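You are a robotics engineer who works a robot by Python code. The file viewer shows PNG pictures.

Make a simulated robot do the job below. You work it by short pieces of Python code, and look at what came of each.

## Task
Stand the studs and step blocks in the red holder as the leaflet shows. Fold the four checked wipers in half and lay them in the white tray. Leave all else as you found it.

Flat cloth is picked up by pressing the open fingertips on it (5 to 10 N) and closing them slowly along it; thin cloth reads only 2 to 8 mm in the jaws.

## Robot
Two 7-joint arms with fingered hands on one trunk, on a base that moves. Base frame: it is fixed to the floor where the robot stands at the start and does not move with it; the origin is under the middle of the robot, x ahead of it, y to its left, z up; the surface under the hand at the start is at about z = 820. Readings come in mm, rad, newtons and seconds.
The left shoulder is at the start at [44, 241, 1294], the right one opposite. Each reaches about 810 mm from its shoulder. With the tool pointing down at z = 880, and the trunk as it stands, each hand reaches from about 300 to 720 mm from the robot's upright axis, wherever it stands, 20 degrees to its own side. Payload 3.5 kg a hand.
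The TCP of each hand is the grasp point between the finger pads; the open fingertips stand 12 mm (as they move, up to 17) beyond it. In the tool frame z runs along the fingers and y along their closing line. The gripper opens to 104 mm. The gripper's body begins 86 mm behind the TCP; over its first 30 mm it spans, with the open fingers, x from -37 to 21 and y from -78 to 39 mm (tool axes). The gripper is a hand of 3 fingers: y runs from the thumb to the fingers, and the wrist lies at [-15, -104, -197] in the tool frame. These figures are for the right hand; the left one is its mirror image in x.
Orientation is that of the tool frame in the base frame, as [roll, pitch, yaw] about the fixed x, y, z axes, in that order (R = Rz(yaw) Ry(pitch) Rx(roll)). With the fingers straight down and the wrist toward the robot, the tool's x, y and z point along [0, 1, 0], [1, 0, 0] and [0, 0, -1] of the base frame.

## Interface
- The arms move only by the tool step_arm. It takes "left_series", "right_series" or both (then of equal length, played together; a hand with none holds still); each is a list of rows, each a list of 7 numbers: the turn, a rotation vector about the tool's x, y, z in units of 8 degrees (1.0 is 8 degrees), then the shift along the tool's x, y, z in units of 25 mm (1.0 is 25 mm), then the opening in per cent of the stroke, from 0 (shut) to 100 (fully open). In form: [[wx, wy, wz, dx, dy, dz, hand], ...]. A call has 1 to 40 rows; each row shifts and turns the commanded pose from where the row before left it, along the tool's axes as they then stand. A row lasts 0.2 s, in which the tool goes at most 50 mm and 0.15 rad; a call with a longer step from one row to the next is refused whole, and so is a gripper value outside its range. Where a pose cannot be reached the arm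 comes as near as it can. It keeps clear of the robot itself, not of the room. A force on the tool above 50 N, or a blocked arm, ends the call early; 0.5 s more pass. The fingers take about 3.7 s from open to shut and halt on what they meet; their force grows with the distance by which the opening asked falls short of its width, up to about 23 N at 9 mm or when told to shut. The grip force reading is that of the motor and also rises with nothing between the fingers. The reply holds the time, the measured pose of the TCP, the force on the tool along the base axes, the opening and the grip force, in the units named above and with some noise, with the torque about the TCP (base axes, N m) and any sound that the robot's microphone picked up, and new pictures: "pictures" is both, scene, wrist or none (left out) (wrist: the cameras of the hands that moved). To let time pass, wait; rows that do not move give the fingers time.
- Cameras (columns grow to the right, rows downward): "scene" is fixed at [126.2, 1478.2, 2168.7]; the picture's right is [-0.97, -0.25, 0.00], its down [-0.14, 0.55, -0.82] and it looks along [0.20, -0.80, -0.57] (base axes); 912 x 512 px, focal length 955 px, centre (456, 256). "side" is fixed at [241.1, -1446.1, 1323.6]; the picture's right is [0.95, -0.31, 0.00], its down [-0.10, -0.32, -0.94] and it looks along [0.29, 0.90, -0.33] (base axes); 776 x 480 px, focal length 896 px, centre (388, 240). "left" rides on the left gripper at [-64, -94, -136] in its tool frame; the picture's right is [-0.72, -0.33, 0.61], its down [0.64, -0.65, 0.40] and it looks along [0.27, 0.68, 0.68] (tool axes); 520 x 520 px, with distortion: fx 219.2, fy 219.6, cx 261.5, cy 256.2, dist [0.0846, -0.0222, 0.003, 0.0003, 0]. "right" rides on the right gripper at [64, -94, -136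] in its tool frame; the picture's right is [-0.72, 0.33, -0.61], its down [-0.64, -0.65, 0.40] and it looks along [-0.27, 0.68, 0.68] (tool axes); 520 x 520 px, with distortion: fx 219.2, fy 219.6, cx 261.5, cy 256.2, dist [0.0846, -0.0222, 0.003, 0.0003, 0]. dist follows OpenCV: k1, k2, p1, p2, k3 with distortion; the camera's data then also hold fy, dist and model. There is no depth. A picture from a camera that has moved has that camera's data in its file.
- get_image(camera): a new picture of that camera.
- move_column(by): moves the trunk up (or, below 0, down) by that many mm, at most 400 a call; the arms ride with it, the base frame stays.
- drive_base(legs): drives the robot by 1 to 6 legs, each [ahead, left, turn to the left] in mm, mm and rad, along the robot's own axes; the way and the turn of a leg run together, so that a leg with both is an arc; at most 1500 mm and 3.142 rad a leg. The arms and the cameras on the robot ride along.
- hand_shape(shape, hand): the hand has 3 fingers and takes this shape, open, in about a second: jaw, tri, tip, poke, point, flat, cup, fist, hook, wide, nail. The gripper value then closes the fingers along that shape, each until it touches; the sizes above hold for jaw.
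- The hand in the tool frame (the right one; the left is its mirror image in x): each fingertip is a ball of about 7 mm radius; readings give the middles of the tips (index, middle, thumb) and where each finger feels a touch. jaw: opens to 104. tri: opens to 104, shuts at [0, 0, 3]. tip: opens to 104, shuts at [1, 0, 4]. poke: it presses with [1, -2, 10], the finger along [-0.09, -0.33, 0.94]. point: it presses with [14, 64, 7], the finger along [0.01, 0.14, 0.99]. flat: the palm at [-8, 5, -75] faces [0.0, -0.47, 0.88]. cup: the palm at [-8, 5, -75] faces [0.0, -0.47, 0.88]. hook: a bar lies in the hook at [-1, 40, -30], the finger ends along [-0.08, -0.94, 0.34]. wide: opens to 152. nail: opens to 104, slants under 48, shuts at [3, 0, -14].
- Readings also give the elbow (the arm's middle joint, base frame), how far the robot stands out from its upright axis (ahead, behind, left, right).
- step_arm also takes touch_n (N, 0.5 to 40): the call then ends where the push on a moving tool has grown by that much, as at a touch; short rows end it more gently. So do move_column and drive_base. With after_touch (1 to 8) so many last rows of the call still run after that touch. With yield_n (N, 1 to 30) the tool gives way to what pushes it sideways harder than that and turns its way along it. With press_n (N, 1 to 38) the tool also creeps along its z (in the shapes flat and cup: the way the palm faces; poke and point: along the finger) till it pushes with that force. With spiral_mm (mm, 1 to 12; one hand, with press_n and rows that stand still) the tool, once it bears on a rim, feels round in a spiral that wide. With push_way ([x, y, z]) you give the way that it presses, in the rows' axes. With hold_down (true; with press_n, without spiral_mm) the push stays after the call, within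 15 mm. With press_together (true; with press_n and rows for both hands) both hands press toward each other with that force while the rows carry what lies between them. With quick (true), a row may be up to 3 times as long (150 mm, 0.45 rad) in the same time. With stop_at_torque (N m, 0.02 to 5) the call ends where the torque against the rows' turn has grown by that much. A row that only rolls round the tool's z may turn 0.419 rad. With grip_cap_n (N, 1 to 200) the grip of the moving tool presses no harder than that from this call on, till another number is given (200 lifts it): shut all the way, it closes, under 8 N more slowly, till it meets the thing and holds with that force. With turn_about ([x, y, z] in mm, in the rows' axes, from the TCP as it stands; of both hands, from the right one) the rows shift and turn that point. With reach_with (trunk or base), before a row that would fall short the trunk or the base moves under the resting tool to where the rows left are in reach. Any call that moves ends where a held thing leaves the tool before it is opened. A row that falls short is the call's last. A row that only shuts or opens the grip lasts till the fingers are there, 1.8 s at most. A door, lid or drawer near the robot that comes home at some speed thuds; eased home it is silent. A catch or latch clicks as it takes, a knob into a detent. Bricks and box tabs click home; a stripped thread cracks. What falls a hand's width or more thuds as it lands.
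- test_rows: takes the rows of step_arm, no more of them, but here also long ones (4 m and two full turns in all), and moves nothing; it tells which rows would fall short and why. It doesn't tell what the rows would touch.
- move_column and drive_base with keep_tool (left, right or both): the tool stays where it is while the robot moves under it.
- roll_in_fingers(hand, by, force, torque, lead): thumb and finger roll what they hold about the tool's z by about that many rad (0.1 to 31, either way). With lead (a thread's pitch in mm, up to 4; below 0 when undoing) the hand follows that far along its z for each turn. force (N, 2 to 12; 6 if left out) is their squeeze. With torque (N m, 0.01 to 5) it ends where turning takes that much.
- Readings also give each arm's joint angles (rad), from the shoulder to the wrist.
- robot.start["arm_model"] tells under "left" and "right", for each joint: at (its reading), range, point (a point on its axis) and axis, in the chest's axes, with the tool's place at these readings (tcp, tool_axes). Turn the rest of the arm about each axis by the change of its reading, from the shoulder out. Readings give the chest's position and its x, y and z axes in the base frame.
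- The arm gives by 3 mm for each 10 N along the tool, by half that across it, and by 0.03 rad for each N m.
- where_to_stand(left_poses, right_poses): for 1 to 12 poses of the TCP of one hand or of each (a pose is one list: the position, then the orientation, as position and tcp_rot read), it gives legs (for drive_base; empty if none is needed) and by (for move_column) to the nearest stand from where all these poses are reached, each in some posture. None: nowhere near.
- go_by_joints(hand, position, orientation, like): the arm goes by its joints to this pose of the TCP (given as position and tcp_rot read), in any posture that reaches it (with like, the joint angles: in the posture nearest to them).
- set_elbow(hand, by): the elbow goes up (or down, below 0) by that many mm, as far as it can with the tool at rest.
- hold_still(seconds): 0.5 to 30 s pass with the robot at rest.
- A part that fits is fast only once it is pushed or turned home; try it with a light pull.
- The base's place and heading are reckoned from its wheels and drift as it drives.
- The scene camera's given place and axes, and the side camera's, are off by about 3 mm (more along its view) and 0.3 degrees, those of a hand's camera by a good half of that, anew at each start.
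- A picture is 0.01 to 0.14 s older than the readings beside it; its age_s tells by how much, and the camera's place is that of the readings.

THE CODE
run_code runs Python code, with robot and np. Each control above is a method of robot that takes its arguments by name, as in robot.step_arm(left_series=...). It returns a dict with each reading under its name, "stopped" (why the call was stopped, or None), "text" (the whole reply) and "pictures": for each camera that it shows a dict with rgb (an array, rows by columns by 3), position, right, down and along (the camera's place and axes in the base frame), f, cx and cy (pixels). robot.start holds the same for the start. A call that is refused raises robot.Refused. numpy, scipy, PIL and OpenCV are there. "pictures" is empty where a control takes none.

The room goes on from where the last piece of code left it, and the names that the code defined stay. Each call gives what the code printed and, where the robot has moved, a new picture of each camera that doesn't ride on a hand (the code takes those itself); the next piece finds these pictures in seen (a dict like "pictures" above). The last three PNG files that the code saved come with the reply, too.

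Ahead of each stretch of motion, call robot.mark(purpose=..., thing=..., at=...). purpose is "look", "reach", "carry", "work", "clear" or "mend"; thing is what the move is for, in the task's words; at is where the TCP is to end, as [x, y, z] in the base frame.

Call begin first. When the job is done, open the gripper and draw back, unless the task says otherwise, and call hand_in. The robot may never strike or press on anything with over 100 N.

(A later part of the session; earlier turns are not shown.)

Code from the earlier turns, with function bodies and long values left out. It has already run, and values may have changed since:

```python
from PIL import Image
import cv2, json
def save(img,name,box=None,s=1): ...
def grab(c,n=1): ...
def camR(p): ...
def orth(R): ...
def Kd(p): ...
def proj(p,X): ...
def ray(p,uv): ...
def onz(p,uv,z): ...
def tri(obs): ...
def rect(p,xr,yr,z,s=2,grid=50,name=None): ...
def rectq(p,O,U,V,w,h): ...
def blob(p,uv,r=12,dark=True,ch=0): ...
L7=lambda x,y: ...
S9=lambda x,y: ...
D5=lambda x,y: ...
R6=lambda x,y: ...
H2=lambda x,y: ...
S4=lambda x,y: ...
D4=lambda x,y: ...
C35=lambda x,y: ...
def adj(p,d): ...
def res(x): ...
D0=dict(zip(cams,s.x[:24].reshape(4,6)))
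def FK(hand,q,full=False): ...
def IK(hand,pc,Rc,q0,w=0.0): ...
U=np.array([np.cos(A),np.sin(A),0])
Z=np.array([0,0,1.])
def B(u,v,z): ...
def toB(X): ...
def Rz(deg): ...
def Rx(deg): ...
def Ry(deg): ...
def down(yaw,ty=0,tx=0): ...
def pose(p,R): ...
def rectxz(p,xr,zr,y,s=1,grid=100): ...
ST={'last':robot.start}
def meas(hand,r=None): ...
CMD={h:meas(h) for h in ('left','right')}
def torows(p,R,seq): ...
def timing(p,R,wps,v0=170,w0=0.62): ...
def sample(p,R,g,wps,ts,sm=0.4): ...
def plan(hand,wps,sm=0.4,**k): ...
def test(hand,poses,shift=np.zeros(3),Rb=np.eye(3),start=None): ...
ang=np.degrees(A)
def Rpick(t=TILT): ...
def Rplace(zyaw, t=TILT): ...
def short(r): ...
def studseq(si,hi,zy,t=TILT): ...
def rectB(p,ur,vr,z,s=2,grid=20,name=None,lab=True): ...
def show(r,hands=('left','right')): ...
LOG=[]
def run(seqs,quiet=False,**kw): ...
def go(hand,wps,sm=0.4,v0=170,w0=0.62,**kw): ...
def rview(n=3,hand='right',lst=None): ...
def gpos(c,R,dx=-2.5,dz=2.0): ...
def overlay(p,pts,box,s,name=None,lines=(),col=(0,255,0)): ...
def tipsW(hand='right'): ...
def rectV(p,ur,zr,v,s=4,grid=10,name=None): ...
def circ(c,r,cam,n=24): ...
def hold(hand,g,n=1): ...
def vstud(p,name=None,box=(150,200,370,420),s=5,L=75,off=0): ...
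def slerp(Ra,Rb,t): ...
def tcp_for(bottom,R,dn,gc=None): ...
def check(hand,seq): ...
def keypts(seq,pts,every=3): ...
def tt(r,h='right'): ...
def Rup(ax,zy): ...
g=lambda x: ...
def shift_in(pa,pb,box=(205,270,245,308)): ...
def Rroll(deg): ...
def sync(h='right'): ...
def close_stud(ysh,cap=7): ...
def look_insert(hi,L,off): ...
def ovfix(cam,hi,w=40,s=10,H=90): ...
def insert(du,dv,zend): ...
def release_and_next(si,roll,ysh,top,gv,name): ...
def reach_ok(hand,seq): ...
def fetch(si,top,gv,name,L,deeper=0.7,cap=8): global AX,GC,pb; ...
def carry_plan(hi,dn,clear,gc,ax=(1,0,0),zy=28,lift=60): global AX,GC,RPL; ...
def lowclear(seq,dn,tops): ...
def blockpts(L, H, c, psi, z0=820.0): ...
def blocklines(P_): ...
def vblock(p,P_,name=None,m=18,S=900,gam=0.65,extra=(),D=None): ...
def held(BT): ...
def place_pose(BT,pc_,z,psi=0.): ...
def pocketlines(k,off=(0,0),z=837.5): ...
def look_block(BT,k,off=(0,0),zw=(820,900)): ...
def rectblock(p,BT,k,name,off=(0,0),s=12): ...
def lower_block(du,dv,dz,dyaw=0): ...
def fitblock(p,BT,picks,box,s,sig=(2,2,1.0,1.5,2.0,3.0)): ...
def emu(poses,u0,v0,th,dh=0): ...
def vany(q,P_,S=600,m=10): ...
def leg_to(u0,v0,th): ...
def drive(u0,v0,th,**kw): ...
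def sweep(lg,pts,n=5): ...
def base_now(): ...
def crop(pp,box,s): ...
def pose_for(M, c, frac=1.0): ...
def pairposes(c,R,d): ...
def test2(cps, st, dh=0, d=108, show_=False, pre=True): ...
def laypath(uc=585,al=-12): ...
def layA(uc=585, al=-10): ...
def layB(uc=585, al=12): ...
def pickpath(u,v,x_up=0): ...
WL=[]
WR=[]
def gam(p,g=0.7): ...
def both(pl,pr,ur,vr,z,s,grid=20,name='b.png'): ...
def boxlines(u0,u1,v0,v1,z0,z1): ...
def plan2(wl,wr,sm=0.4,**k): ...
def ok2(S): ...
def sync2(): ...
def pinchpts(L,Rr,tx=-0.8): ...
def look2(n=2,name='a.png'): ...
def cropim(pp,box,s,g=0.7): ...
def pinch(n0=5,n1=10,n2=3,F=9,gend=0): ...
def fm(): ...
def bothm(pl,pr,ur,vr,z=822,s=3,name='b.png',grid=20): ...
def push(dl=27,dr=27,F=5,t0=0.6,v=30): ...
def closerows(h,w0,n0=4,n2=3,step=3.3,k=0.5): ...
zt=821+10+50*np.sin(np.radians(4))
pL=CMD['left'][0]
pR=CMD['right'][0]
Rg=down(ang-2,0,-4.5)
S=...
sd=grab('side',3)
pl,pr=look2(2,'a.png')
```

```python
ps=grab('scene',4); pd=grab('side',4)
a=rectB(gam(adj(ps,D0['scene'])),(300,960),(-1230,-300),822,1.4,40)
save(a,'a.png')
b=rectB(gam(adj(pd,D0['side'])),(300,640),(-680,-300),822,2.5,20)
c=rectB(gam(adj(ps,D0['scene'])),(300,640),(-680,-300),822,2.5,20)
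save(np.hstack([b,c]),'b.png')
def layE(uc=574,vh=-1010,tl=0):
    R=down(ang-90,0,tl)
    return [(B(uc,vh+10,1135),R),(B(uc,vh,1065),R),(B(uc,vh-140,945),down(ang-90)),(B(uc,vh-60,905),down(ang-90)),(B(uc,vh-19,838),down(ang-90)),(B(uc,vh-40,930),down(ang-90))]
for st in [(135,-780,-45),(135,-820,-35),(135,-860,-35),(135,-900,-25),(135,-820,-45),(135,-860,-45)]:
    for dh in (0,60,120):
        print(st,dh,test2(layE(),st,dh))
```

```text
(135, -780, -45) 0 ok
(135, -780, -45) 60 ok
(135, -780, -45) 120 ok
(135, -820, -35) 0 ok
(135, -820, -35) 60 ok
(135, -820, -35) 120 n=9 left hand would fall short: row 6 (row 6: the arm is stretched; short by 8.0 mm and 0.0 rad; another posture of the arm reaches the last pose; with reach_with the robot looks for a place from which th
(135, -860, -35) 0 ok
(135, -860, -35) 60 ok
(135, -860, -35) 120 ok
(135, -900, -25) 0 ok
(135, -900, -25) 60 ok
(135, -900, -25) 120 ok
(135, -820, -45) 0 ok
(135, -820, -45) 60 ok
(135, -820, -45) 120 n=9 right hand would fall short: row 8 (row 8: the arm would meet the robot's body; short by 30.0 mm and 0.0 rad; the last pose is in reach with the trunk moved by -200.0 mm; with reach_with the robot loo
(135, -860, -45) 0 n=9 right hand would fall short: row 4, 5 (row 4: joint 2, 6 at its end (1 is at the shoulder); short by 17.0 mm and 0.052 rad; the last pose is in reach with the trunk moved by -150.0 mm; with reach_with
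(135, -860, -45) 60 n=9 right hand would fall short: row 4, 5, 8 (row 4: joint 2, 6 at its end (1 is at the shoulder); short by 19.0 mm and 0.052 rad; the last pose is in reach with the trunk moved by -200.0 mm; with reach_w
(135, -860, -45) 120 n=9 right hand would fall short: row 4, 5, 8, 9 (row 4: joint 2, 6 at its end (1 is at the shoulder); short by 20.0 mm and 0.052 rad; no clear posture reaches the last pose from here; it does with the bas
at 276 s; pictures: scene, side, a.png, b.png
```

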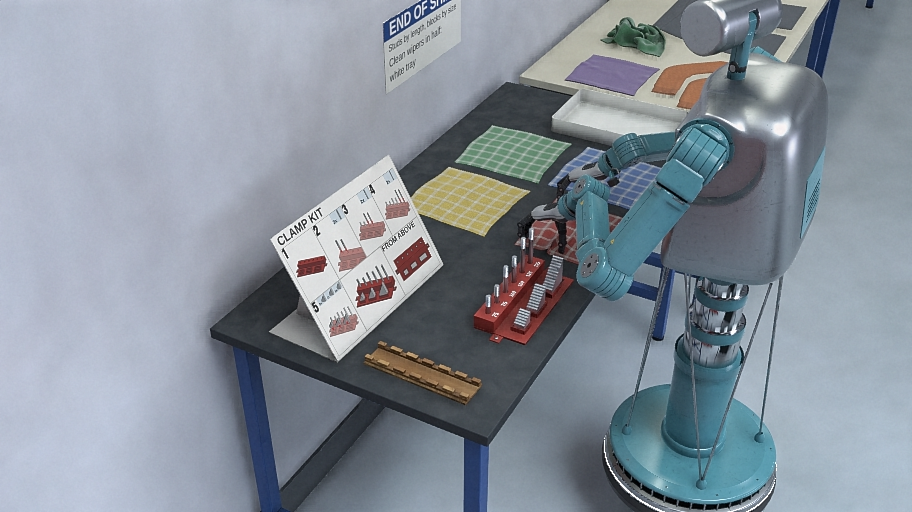

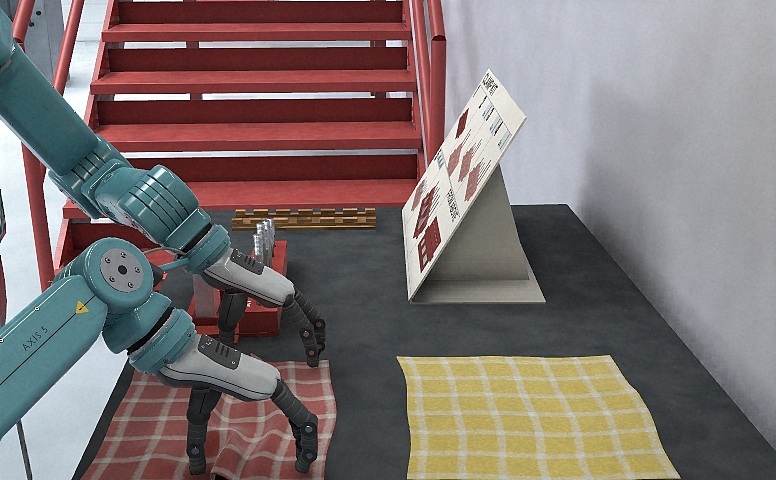

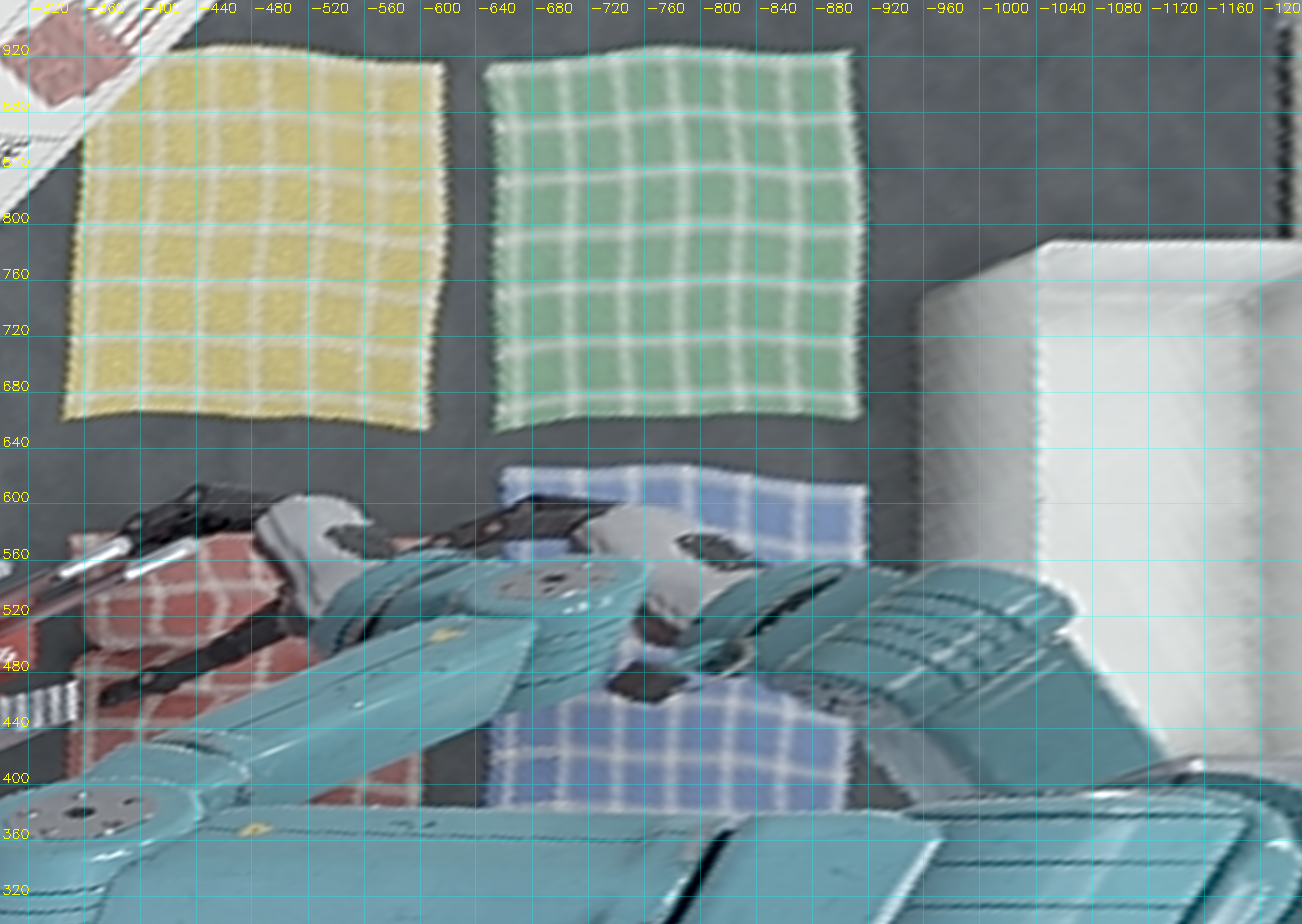

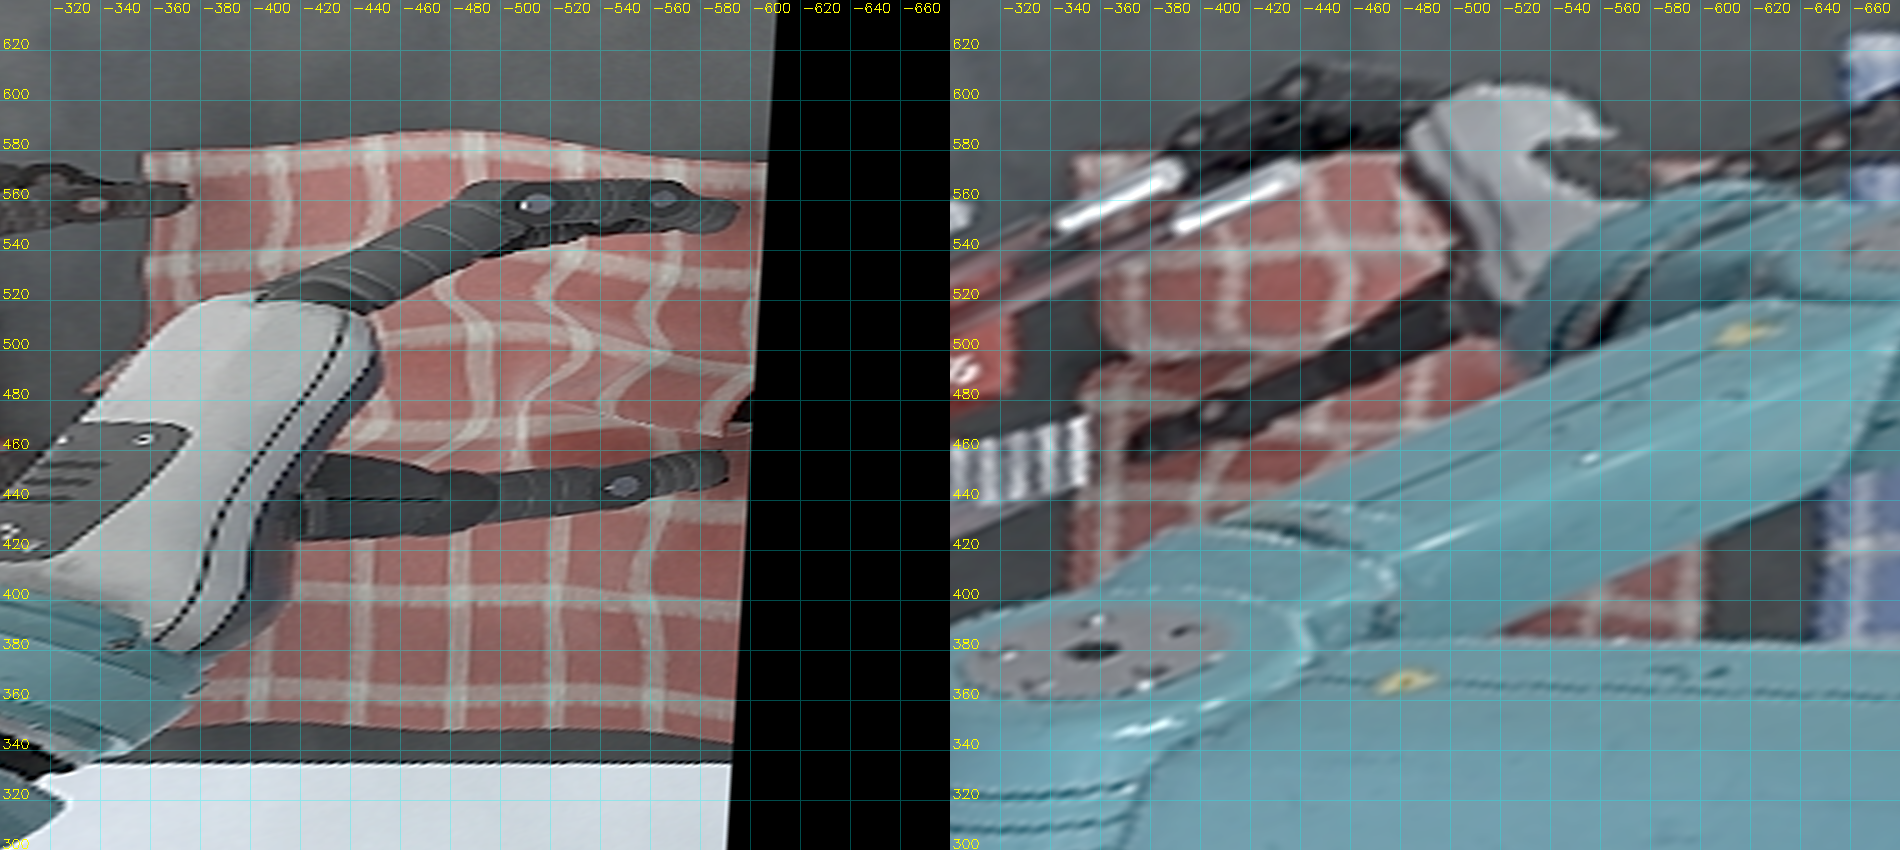

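```python
def pickE(u,v): return [(B(u+50,v,870),down(ang,0,-4)),(B(u+50,v,834),down(ang,0,-4)),(B(u+85,v,834),down(ang,0,-4)),(B(u+42,v,833),down(ang,0,0.5)),(B(u+110,v,980),down(ang)),(B(u+130,v,1140),down(ang))]
for u0 in (87,60,30,0,-20):
    print(u0,test2(pickE(350,-480),(u0,-488,0),0,pre=False))
print(ST['last']['text'][:1500])
```

```text
87 ok
60 ok
30 ok
0 ok
-20 ok
time: 276.5
left_position: [400.4, -494.7, 835.2]
left_tcp_rot: [3.067, 0.002, 1.284]
left_contact_force: [-3.6, 2.0, 4.8]
left_moment: [-0.08, 0.25, -0.08]
left_gripper_width: 84.5
left_grasp_force: 0.0
left_shape: jaw
left_fingertips: [[-6.3, 50.1, 4.6], [11.0, 48.9, 4.3], [0.4, -49.2, 3.2]]
left_joint angles: [0.496, 0.545, -1.007, 2.063, -0.002, -1.424, 1.082]
left_elbow: [224.0, -177.0, 992.0]
right_position: [342.2, -694.9, 834.9]
right_tcp_rot: [3.068, -0.002, 1.288]
right_contact_force: [-4.2, 1.2, 4.9]
right_moment: [0.07, 0.21, 0.0]
right_gripper_width: 84.8
right_grasp_force: 0.1
right_shape: jaw
right_fingertips: [[5.4, 49.7, 4.9], [-10.3, 48.8, 4.4], [-0.1, -51.9, 2.7]]
right_joint angles: [0.508, 0.461, -1.044, 2.033, -0.058, -1.492, 1.121]
right_elbow: [38.0, -882.0, 983.0]
left joints allow a turn about the tool's z of: [4.363, -1.222]
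right joints allow a turn about the tool's z of: [1.047, -4.363]
trunk travel left (down, up): [-332.0, 422.0]
robot x, y, heading: [-37.5, -494.5, -0.264]
stands out: [500.0, 240.0, 450.0, 420.0]
chest position: [-8.7, -503.3, 1238.0]
chest axes: [[0.9597, -0.2617, -0.102], [0.2631, 0.9648, 0.0], [0.0984, -0.0269, 0.9948]]
at 276 s; pictures: scene, side
```

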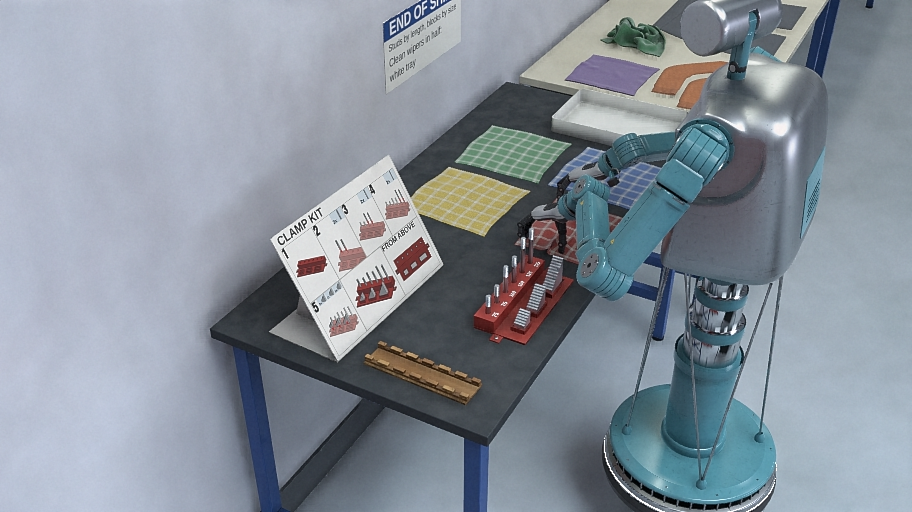

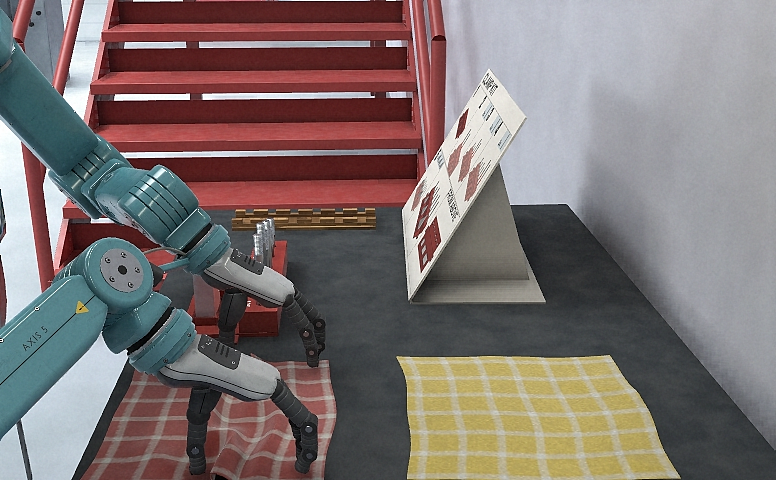

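```python
def tcp_for_thumb(u,v,zt,R,g=82):
    # TCP so that the thumb tip centre is at bench (u,v,zt)
    y=-(8+(g/100)*52)
    return B(u,v,zt)-R@np.array([0,y,3.0])
sync2()
Rn=down(ang-1.5,0,-4)
tl=tcp_for_thumb(353,-369,835,Rn); tr=tcp_for_thumb(347,-583,835,Rn)
robot.mark(purpose='reach',thing='red wiper, near corners',at=list(map(float,tr)))
pL,RL=CMD['left']; pR,RR=CMD['right']
S=plan2([(pL+Z*26+U*-6,RL,None,90),(tl+Z*22+U*15,Rn,None),(tl,Rn,None,80)],[(pR+Z*26+U*-6,RR,None,90),(tr+Z*22+U*15,Rn,None),(tr,Rn,None,80)])
if ok2(S): r=run(S); fm()
pl,pr=look2(2,'a.png')
bothm(pl,pr,(310,520),(-640,-330),z=822,s=3,name='b.png')
```

```text
t 278.6 stopped: None base [-37.5, -494.5, -0.264] chest [-7.5, -503.6, 1238.1]
  left B [ 405.75 -369.54  838.7 ] err [ 2.57  0.14 -2.83] [-0.67  0.4   0.05] F [0.4, 0.5, 0.2] w 85.4 gf 0.1 elb [174.0, -136.0, 987.0]
    q [0.284, 0.649, -1.124, 2.363, -0.246, -1.567, 1.196] tips [[-6.3, 50.1, 4.6], [11.0, 48.9, 4.3], [-0.1, -51.2, 3.2]]
  right B [ 399.03 -584.31  838.8 ] err [ 1.69 -0.43 -2.73] [-0.27 -0.25  0.24] F [0.0, 0.0, 0.2] w 84.8 gf 0.1 elb [-17.0, -882.0, 970.0]
    q [0.323, 0.522, -1.192, 2.311, -0.295, -1.665, 1.215] tips [[5.4, 49.7, 4.9], [-10.3, 48.8, 4.4], [0.0, -50.3, 2.8]]
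  > left joints allow a turn about the tool's z of: [5.585, -1.047]
  > right joints allow a turn about the tool's z of: [0.175, -5.585]
left F [ 0.6  0.3 -0.2] M [ 0.03 -0.05  0.06] tilt -4.67 [[455.9, -377.2, 838.2], [455.1, -359.8, 838.5], [355.0, -368.2, 831.3]]
right F [-0.   0.  -0.2] M [ 0.02  0.01 -0.02] tilt -4.27 [[449.1, -580.4, 837.6], [447.7, -596.1, 838.1], [349.1, -582.8, 832.3]]
at 279 s; pictures: scene, side, a.png, b.png
```

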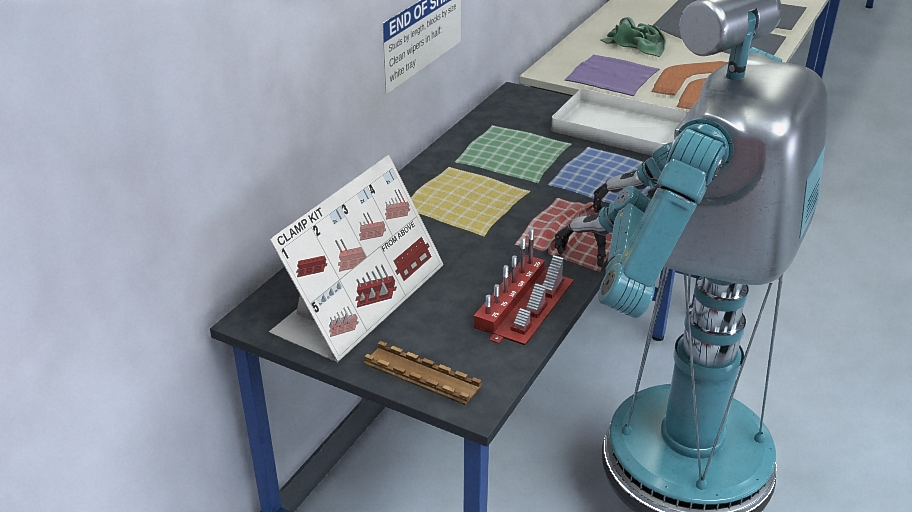

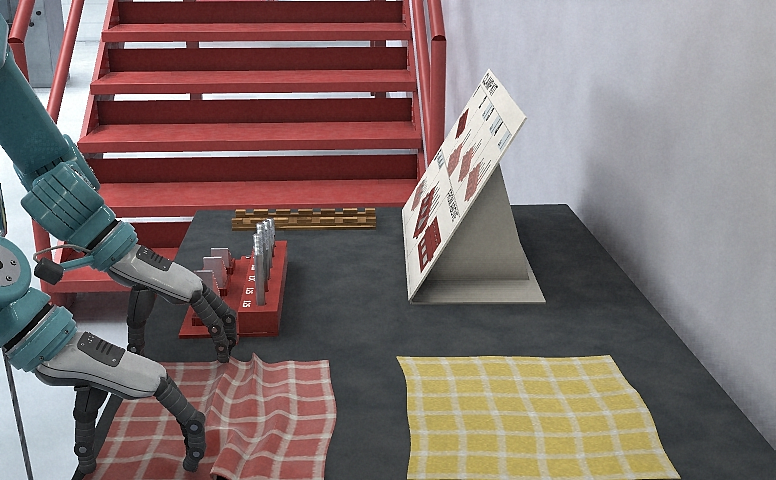

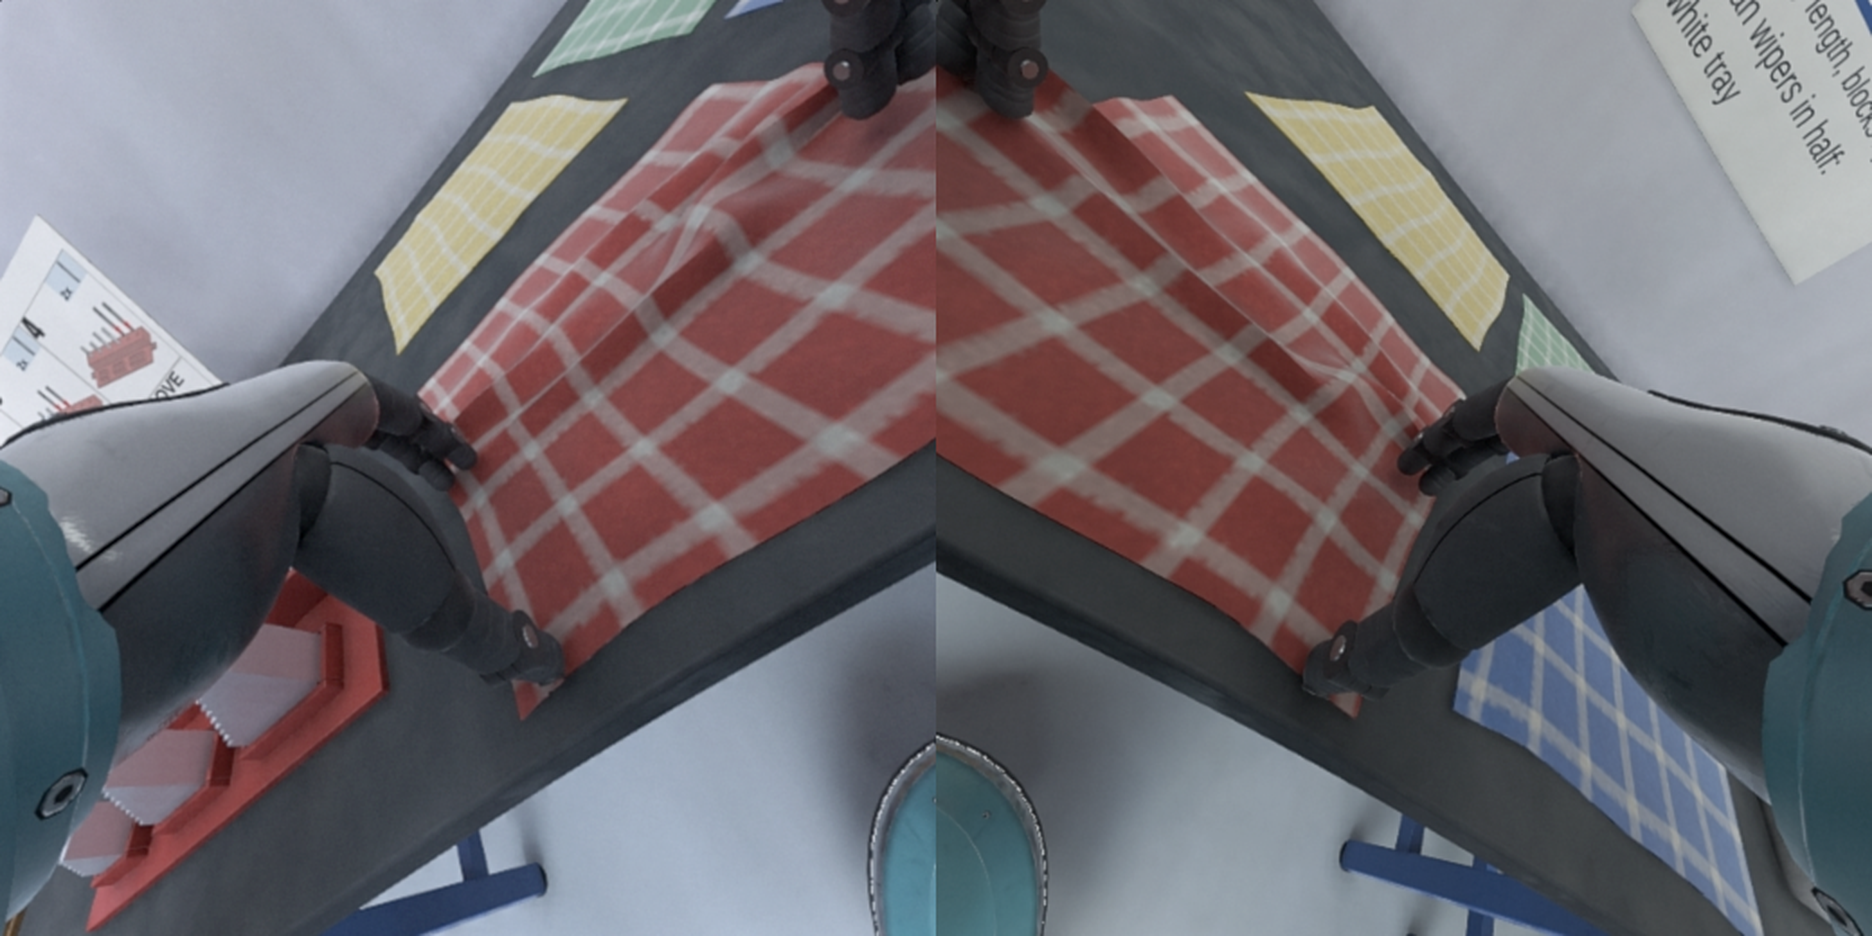

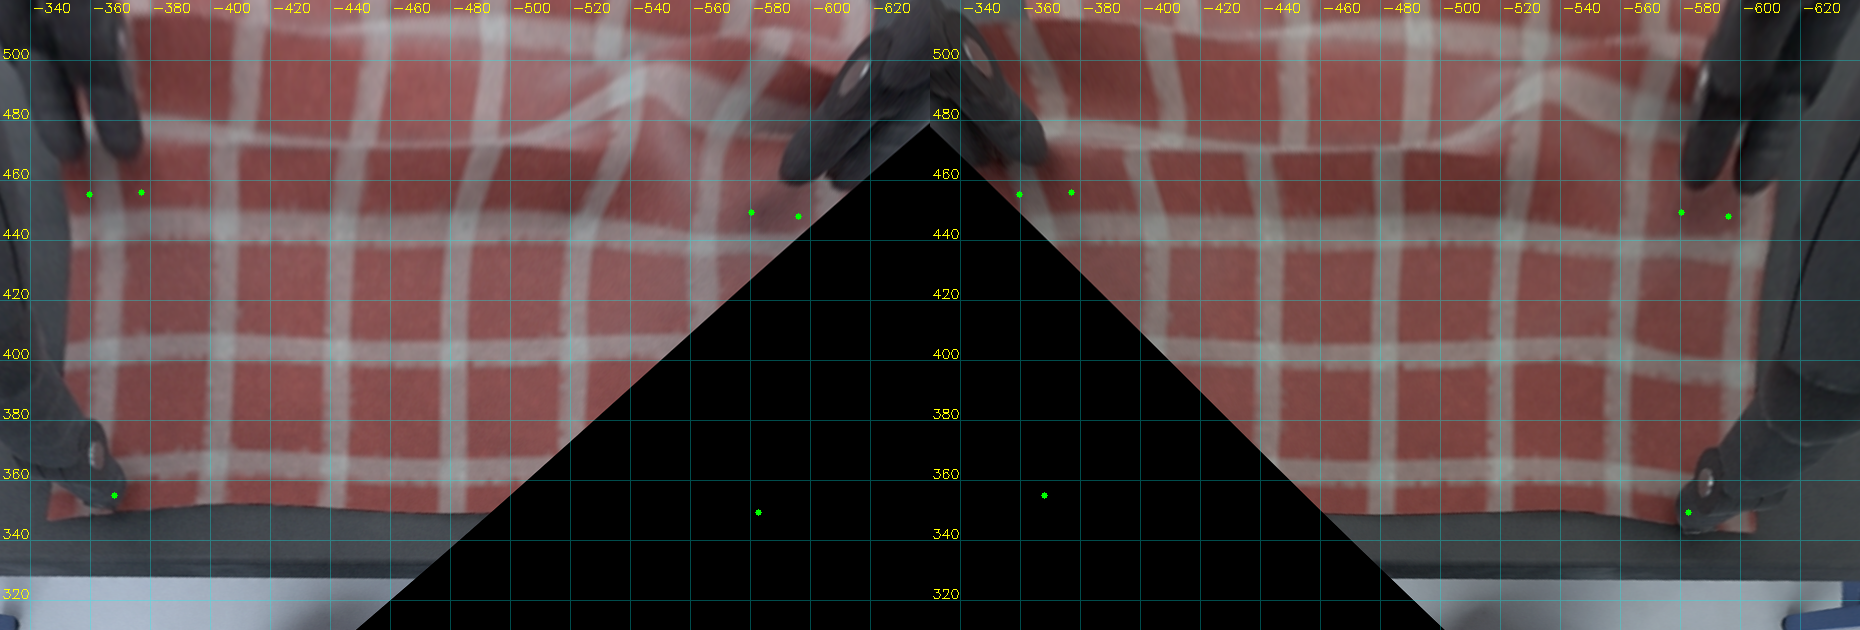

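```python
robot.mark(purpose='work',thing='red wiper, raise the near hem',at=list(map(float,B(432,-584,836))))
def push2(d=30,F=4.5,back=2,dt=-2.5,t0=0.8,v=30):
    W={}
    for h in ('left','right'):
        p_,R_=CMD[h]; y=R_[:,1]*[1,1,0]; y/=np.linalg.norm(y)
        th=tipsW(h)[2]; pm,Rm=meas(h); loc=Rm.T@(th-pm); th0=p_+R_@loc
        R2=R_@Rx(dt); dz=828.8-th[2]
        p1=th0-y*back+Z*dz-R2@loc
        W[h]=[(p1,R2,None,v,0.4),(p1,R2,None,v,t0),(p1+y*d,R2,None,v)]
    return W
W=push2()
S=plan2(W['left'][:1],W['right'][:1],sm=0.2); run(S,quiet=True)
r=run(plan2(W['left'][1:],W['right'][1:],sm=0.2),press_n=4.5); fm()
pl,pr=look2(2,'a.png')
bothm(pl,pr,(330,540),(-640,-330),z=822,s=3,name='b.png')
```

```text
t 282.0 stopped: None base [-37.5, -494.5, -0.264] chest [-8.2, -503.4, 1238.1]
  left B [ 432.1  -371.22  836.9 ] err [ 1.08 -0.46 -4.3 ] [-0.07  0.11  0.04] F [-2.3, 0.6, 4.6] w 83.5 gf 0.0 elb [182.0, -142.0, 986.0]
    q [0.316, 0.634, -1.094, 2.299, -0.229, -1.508, 1.183] tips [[-6.3, 50.1, 4.6], [11.0, 48.9, 4.3], [-0.1, -51.2, 3.2]]
  right B [ 426.37 -584.6   836.8 ] err [ 1.47  0.08 -3.44] [ 0.11 -0.2   0.23] F [-2.5, 1.2, 3.2] w 83.2 gf 0.0 elb [-8.0, -882.0, 972.0]
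    q [0.354, 0.511, -1.159, 2.248, -0.281, -1.604, 1.204] tips [[5.4, 49.7, 4.9], [-10.3, 48.8, 4.4], [0.0, -50.3, 2.8]]
  > left joints allow a turn about the tool's z of: [5.411, -1.047]
  > right joints allow a turn about the tool's z of: [0.873, -5.585]
left F [-0.  -1.8 -4.8] M [ 0.28 -0.03  0.01] tilt -6.57 [[482.2, -378.9, 838.0], [481.4, -361.5, 838.2], [381.6, -370.0, 827.9]]
right F [ 0.4 -2.4 -3.5] M [ 0.12 -0.08  0.02] tilt -6.39 [[476.4, -580.7, 837.4], [475.0, -596.4, 837.9], [376.7, -583.1, 828.4]]
at 282 s; pictures: scene, side, a.png, b.png
```

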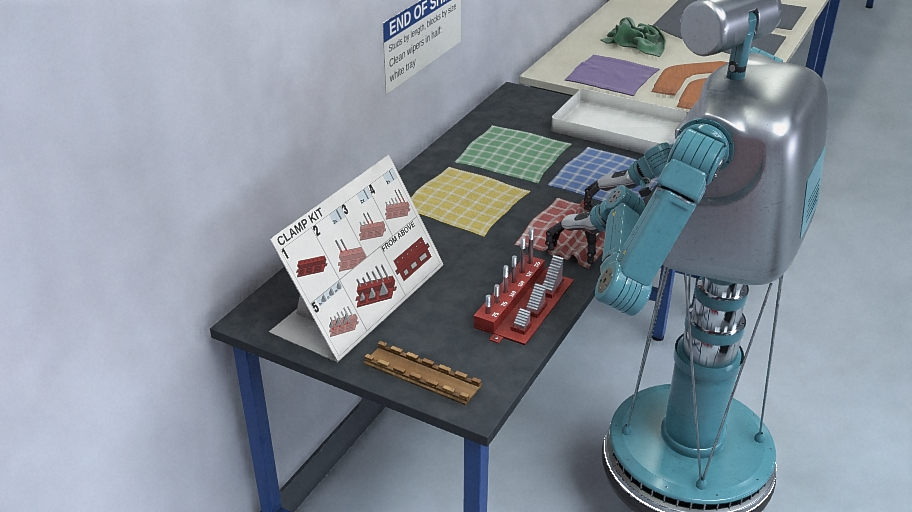

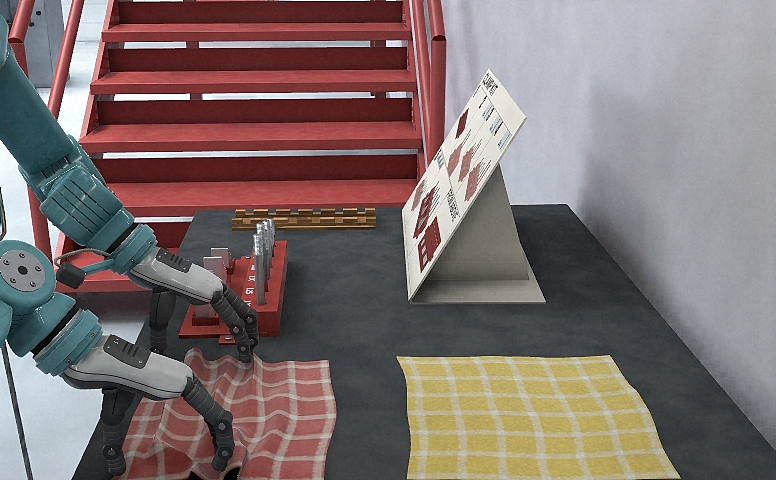

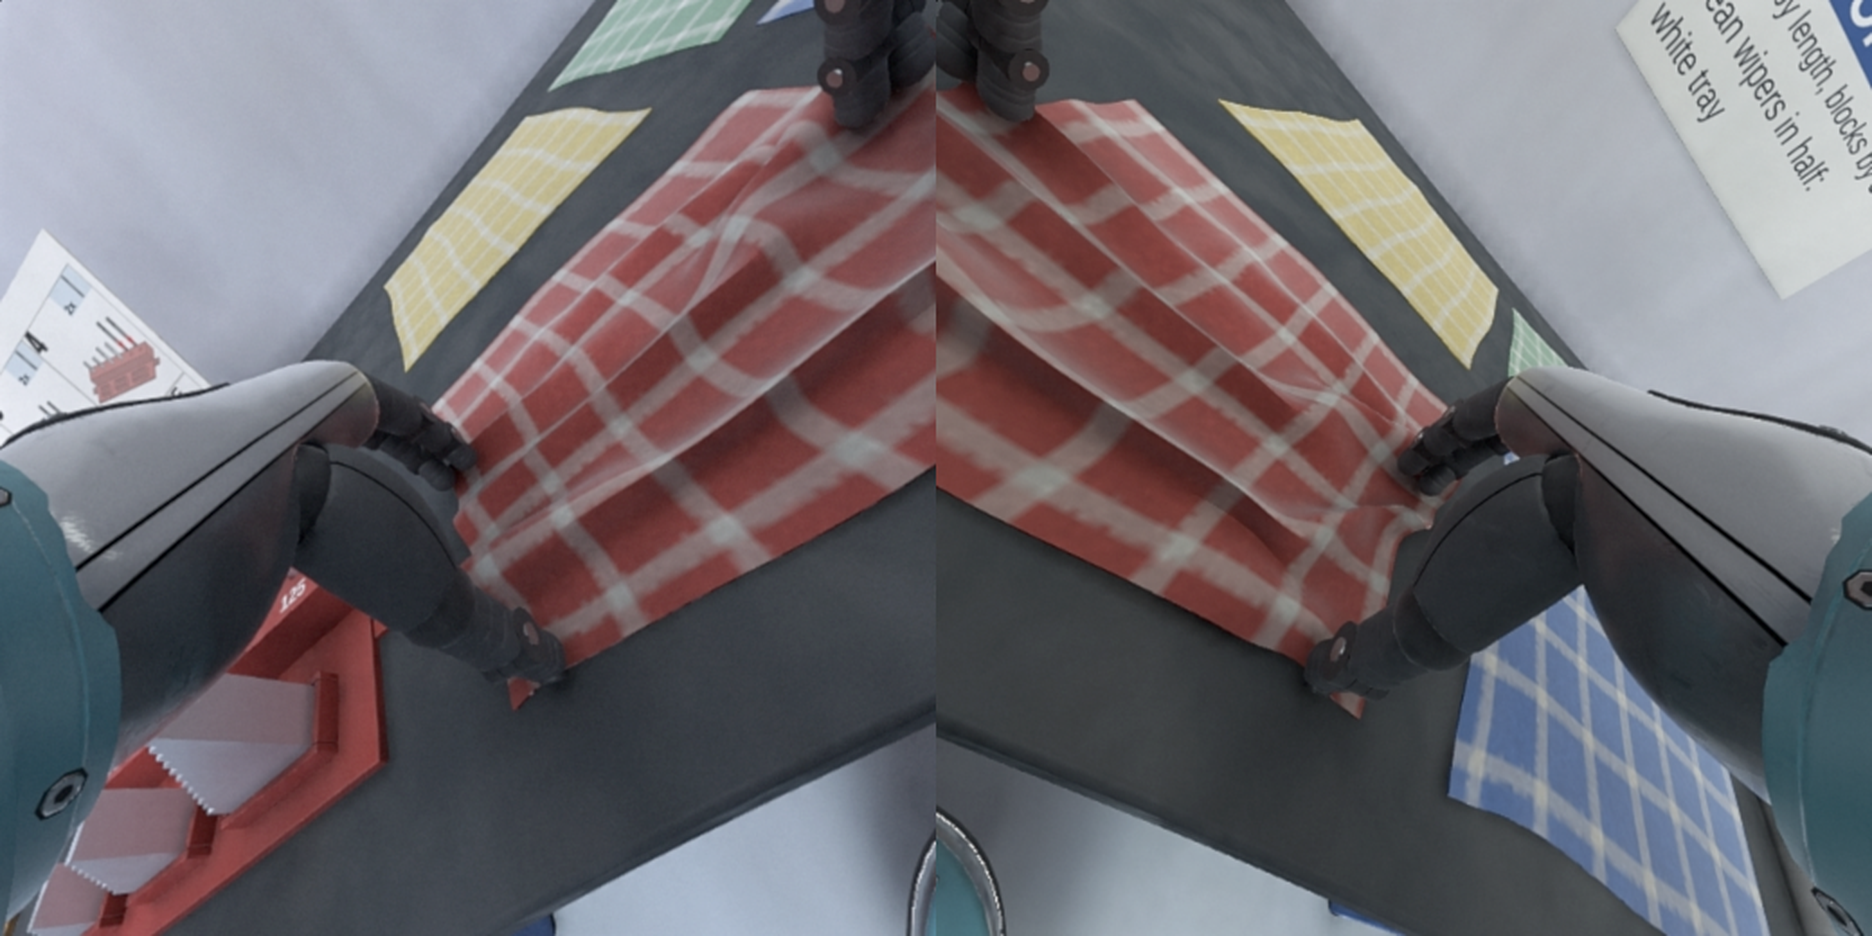

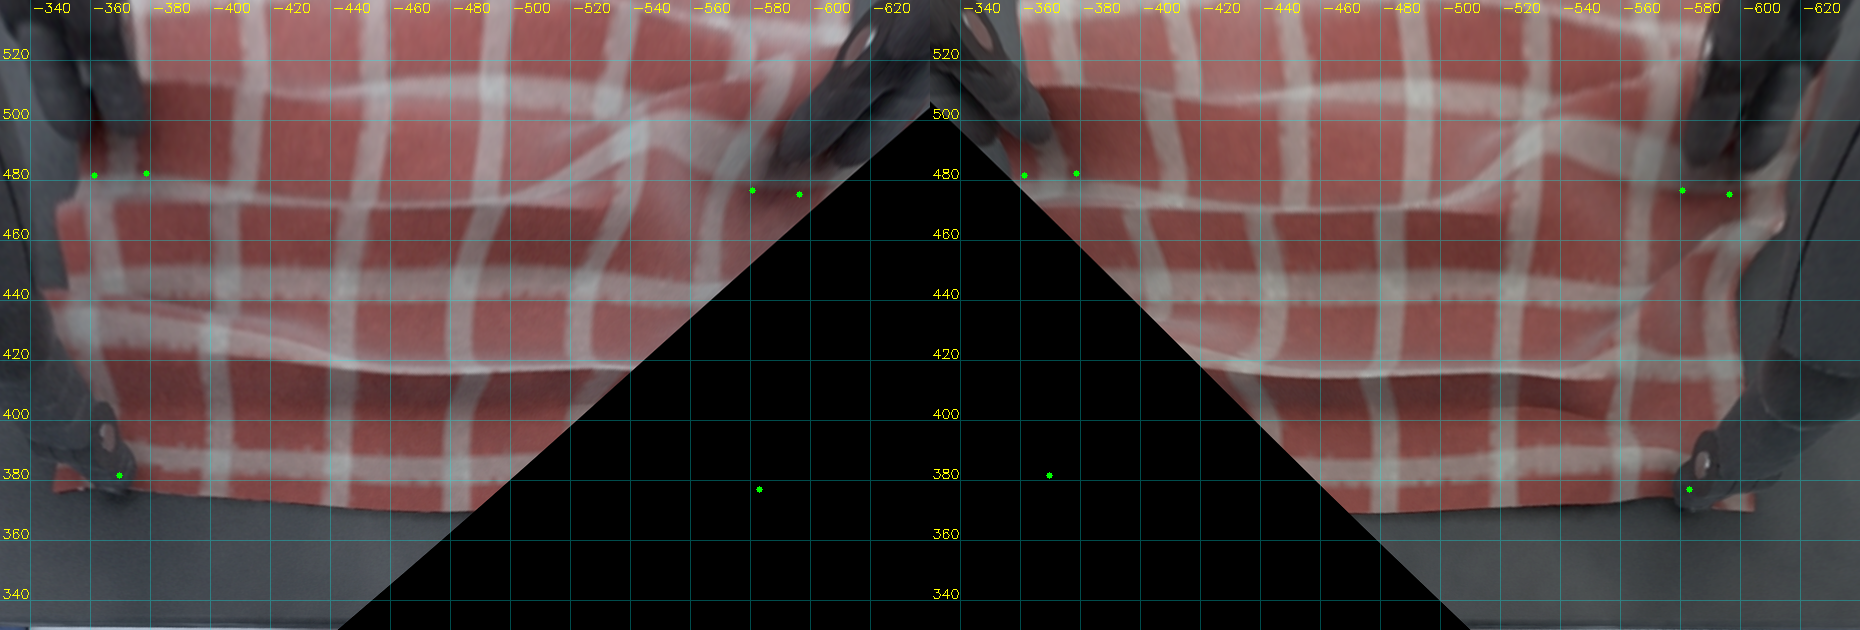

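```python
import re
for i,r in enumerate(LOG):
    t=r.get('time')
    if t and t>215 and 'left_fingertips' in r:
        print(i,t,str(r['stopped'])[:50],'|',end=' ')
        for h in ('left','right'):
            print(h[0],'w',r[h+'_gripper_width'],'gf',r[h+'_grasp_force'],'z',r[h+'_position'][2],'Fz',r[h+'_contact_force'][2],'i',r[h+'_fingertips'][0][1:],'t',r[h+'_fingertips'][2][1:],end=' | ')
        print()
print(len(WL),len(WR))
for i,p in enumerate(WL): print(i,toB(p['tcp'][0]).round(0),np.round(p['tips'][0],1),np.round(p['tips'][2],1))
```

```text
68 215.7 None | l w 99.5 gf 0.1 z 830.3 Fz 6.5 i [59.1, 2.7] t [-60.1, 1.4] | r w 103.7 gf 0.0 z 831.4 Fz 4.2 i [59.6, 2.2] t [-60.2, 1.5] | 
69 218.0 None | l w 98.2 gf 0.0 z 830.7 Fz 5.5 i [57.6, 3.3] t [-60.3, 1.0] | r w 92.8 gf 0.0 z 830.7 Fz 6.5 i [56.3, 3.3] t [-57.3, 0.7] | 
70 223.7 None | l w 69.4 gf 0.1 z 832.2 Fz 2.7 i [44.2, 3.5] t [-41.8, 3.6] | r w 73.9 gf 3.3 z 832.3 Fz 2.5 i [42.9, 4.4] t [-48.1, 3.0] | 
71 225.4 None | l w 62.4 gf 0.6 z 832.4 Fz 3.8 i [40.0, 4.0] t [-38.7, 3.4] | r w 30.1 gf 1.2 z 832.6 Fz 3.9 i [22.0, 2.9] t [-18.9, 3.3] | 
72 230.5 None | l w 103.7 gf 0.2 z 830.4 Fz 6.8 i [57.8, 3.0] t [-60.9, 0.3] | r w 92.8 gf 0.1 z 830.4 Fz 8.3 i [55.4, 4.0] t [-59.8, 1.3] | 
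73 235.7 None | l w 104.0 gf 0.0 z 834.0 Fz 3.8 i [59.3, 3.0] t [-59.0, 1.9] | r w 91.8 gf 0.1 z 830.9 Fz 9.3 i [56.7, 2.8] t [-56.1, 0.5] | 
74 245.3 None | l w 49.9 gf 0.0 z 836.8 Fz -1.3 i [32.7, 4.2] t [-32.9, 2.4] | r w 49.9 gf 0.1 z 835.3 Fz 0.6 i [30.6, 4.1] t [-32.9, 2.6] | 
75 247.8 None | l w 50.2 gf 0.1 z 834.6 Fz 3.4 i [31.8, 3.9] t [-32.9, 2.4] | r w 50.9 gf 0.1 z 835.0 Fz 4.0 i [34.4, 4.6] t [-32.9, 2.6] | 
76 249.9 None | l w 49.6 gf 0.0 z 834.4 Fz 6.0 i [32.2, 3.2] t [-32.9, 2.4] | r w 49.3 gf 0.1 z 835.2 Fz 5.6 i [33.3, 4.3] t [-32.9, 2.6] | 
77 252.3 None | l w 35.8 gf 0.0 z 834.9 Fz -0.4 i [23.6, 4.0] t [-24.0, 1.8] | r w 33.9 gf 0.0 z 835.8 Fz 1.5 i [24.2, 3.8] t [-24.8, 2.5] | 
78 256.0 None | l w 6.1 gf 23.1 z 831.5 Fz 4.3 i [9.7, 3.4] t [4.1, -1.7] | r w 33.9 gf 0.0 z 835.5 Fz 0.3 i [24.2, 3.8] t [-24.8, 2.5] | 
79 260.4 None | l w 99.5 gf 0.1 z 839.5 Fz 0.3 i [56.9, 3.1] t [-59.7, 1.1] | r w 98.6 gf 0.1 z 841.8 Fz -0.1 i [59.3, 2.8] t [-60.1, 1.2] | 
80 263.2 None | l w 100.2 gf 0.1 z 835.6 Fz 7.0 i [56.9, 3.1] t [-56.9, 2.3] | r w 99.5 gf 0.1 z 835.4 Fz 5.9 i [59.3, 2.8] t [-63.5, 0.5] | 
81 265.3 None | l w 89.6 gf 0.1 z 836.7 Fz -0.3 i [46.9, 5.6] t [-50.1, 2.6] | r w 85.8 gf 0.0 z 837.6 Fz -0.5 i [49.8, 5.0] t [-50.9, 2.5] | 
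82 267.7 None | l w 84.8 gf 0.0 z 834.2 Fz 4.0 i [50.1, 4.6] t [-50.1, 2.6] | r w 83.5 gf 0.0 z 834.1 Fz 3.3 i [49.7, 4.9] t [-50.9, 2.5] | 
83 269.6 None | l w 84.5 gf 0.0 z 838.0 Fz 0.4 i [50.1, 4.6] t [-50.1, 2.6] | r w 84.8 gf 0.0 z 838.5 Fz 0.7 i [49.7, 4.9] t [-50.9, 2.5] | 
84 272.0 None | l w 84.2 gf 0.1 z 833.7 Fz 3.6 i [50.1, 4.6] t [-52.9, 3.7] | r w 85.8 gf 0.1 z 834.1 Fz 4.3 i [49.7, 4.9] t [-52.6, 3.2] | 
85 273.9 None | l w 82.2 gf 0.0 z 839.1 Fz -1.0 i [50.1, 4.6] t [-50.9, 2.4] | r w 85.1 gf 0.0 z 839.2 Fz 0.2 i [49.7, 4.9] t [-50.7, 3.2] | 
86 276.5 None | l w 84.5 gf 0.0 z 835.2 Fz 4.8 i [50.1, 4.6] t [-49.2, 3.2] | r w 84.8 gf 0.1 z 834.9 Fz 4.9 i [49.7, 4.9] t [-51.9, 2.7] | 
87 278.6 None | l w 85.4 gf 0.1 z 838.7 Fz 0.2 i [50.1, 4.6] t [-51.2, 3.2] | r w 84.8 gf 0.1 z 838.8 Fz 0.2 i [49.7, 4.9] t [-50.3, 2.8] | 
88 279.5 None | l w 85.4 gf 0.0 z 839.1 Fz -1.0 i [50.1, 4.6] t [-51.2, 3.2] | r w 84.8 gf 0.2 z 838.2 Fz 0.3 i [49.7, 4.9] t [-50.3, 2.8] | 
89 282.0 None | l w 83.5 gf 0.0 z 836.9 Fz 4.6 i [50.1, 4.6] t [-51.2, 3.2] | r w 83.2 gf 0.0 z 836.8 Fz 3.2 i [49.7, 4.9] t [-50.3, 2.8] | 
28 28
0 [ 494. -385. 1000.] [-6.  29.9  3.9] [  0.8 -31.1   2.6]
1 [ 490. -384.  839.] [-6.  29.9  3.9] [  0.8 -31.1   2.6]
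2 [ 492. -384.  832.] [-6.3 16.9  2.4] [  0.6 -15.8   2. ]
3 [ 500. -383.  834.] [-6.  25.7  3.5] [ -0.6 -27.    2.6]
4 [ 501. -384.  832.] [-6.6  8.3  1.9] [-1.3 -3.3 -0.3]
5 [ 501. -384.  832.] [-6.6  8.3  1.9] [-1.3 -3.3 -0.3]
6 [ 501. -384.  837.] [-6.  37.2  4.1] [  0.1 -37.5   3.1]
7 [ 504. -384.  830.] [-6.4 59.1  2.7] [  0.  -60.1   1.4]
8 [ 504. -384.  830.] [-6.4 59.1  2.7] [  0.  -60.1   1.4]
9 [ 485. -384.  831.] [-6.6 57.6  3.3] [ -0.4 -60.3   1. ]
10 [ 486. -384.  832.] [-6.3 44.2  3.5] [  0.1 -41.8   3.6]
11 [ 486. -384.  832.] [-6.1 40.   4. ] [  0.5 -38.7   3.4]
12 [ 488. -384.  830.] [-5.8 57.8  3. ] [ -0.1 -60.9   0.3]
13 [ 518. -384.  834.] [-6.4 59.3  3. ] [  0.4 -59.    1.9]
14 [ 512. -383.  837.] [-6.2 32.7  4.2] [ -1.  -32.9   2.4]
15 [ 487. -383.  835.] [-4.5 31.8  3.9] [ -1.  -32.9   2.4]
16 [ 514. -385.  834.] [-4.9 32.2  3.2] [ -1.  -32.9   2.4]
17 [ 534. -382.  835.] [-6.6 23.6  4. ] [ -0.6 -24.    1.8]
18 [ 518. -382.  832.] [-6.5  9.7  3.4] [-0.4  4.1 -1.7]
19 [ 430. -375.  836.] [-6.3 56.9  3.1] [  1.1 -56.9   2.3]
20 [ 455. -379.  837.] [-5.  46.9  5.6] [ -0.3 -50.1   2.6]
21 [ 427. -377.  834.] [-6.3 50.1  4.6] [ -0.3 -50.1   2.6]
22 [ 429. -375.  834.] [-6.3 50.1  4.6] [ -0.3 -52.9   3.7]
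23 [ 483. -378.  839.] [-6.3 50.1  4.6] [  0.1 -50.9   2.4]
24 [ 511. -379.  835.] [-6.3 50.1  4.6] [  0.4 -49.2   3.2]
25 [ 511. -379.  835.] [-6.3 50.1  4.6] [  0.4 -49.2   3.2]
26 [ 406. -370.  839.] [-6.3 50.1  4.6] [ -0.1 -51.2   3.2]
27 [ 432. -371.  837.] [-6.3 50.1  4.6] [ -0.1 -51.2   3.2]
at 282 s; pictures: none, as the robot has not moved
```

```python
def tile(idx,lst,box=(120,0,520,420),s=1.15,name='a.png',per=4):
    ims=[]
    for i in idx:
        im=Image.fromarray(gam(lst[i],0.7)['rgb']).crop(box); im=np.array(im.resize((int(im.width*s),int(im.height*s)),Image.LANCZOS))
        cv2.putText(im,str(i),(5,25),0,0.8,(255,255,0),2); ims.append(im)
    while len(ims)%per: ims.append(np.zeros_like(ims[0]))
    save(np.vstack([np.hstack(ims[k:k+per]) for k in range(0,len(ims),per)]),name)
tile([1,2,3,4,7,9,10,11,12,16,17,18],WL,name='a.png')
tile([1,2,3,4,7,9,10,11,12,16,17,18],WR,box=(0,0,400,420),name='b.png')
```

```text
at 282 s; pictures: a.png, b.png
```

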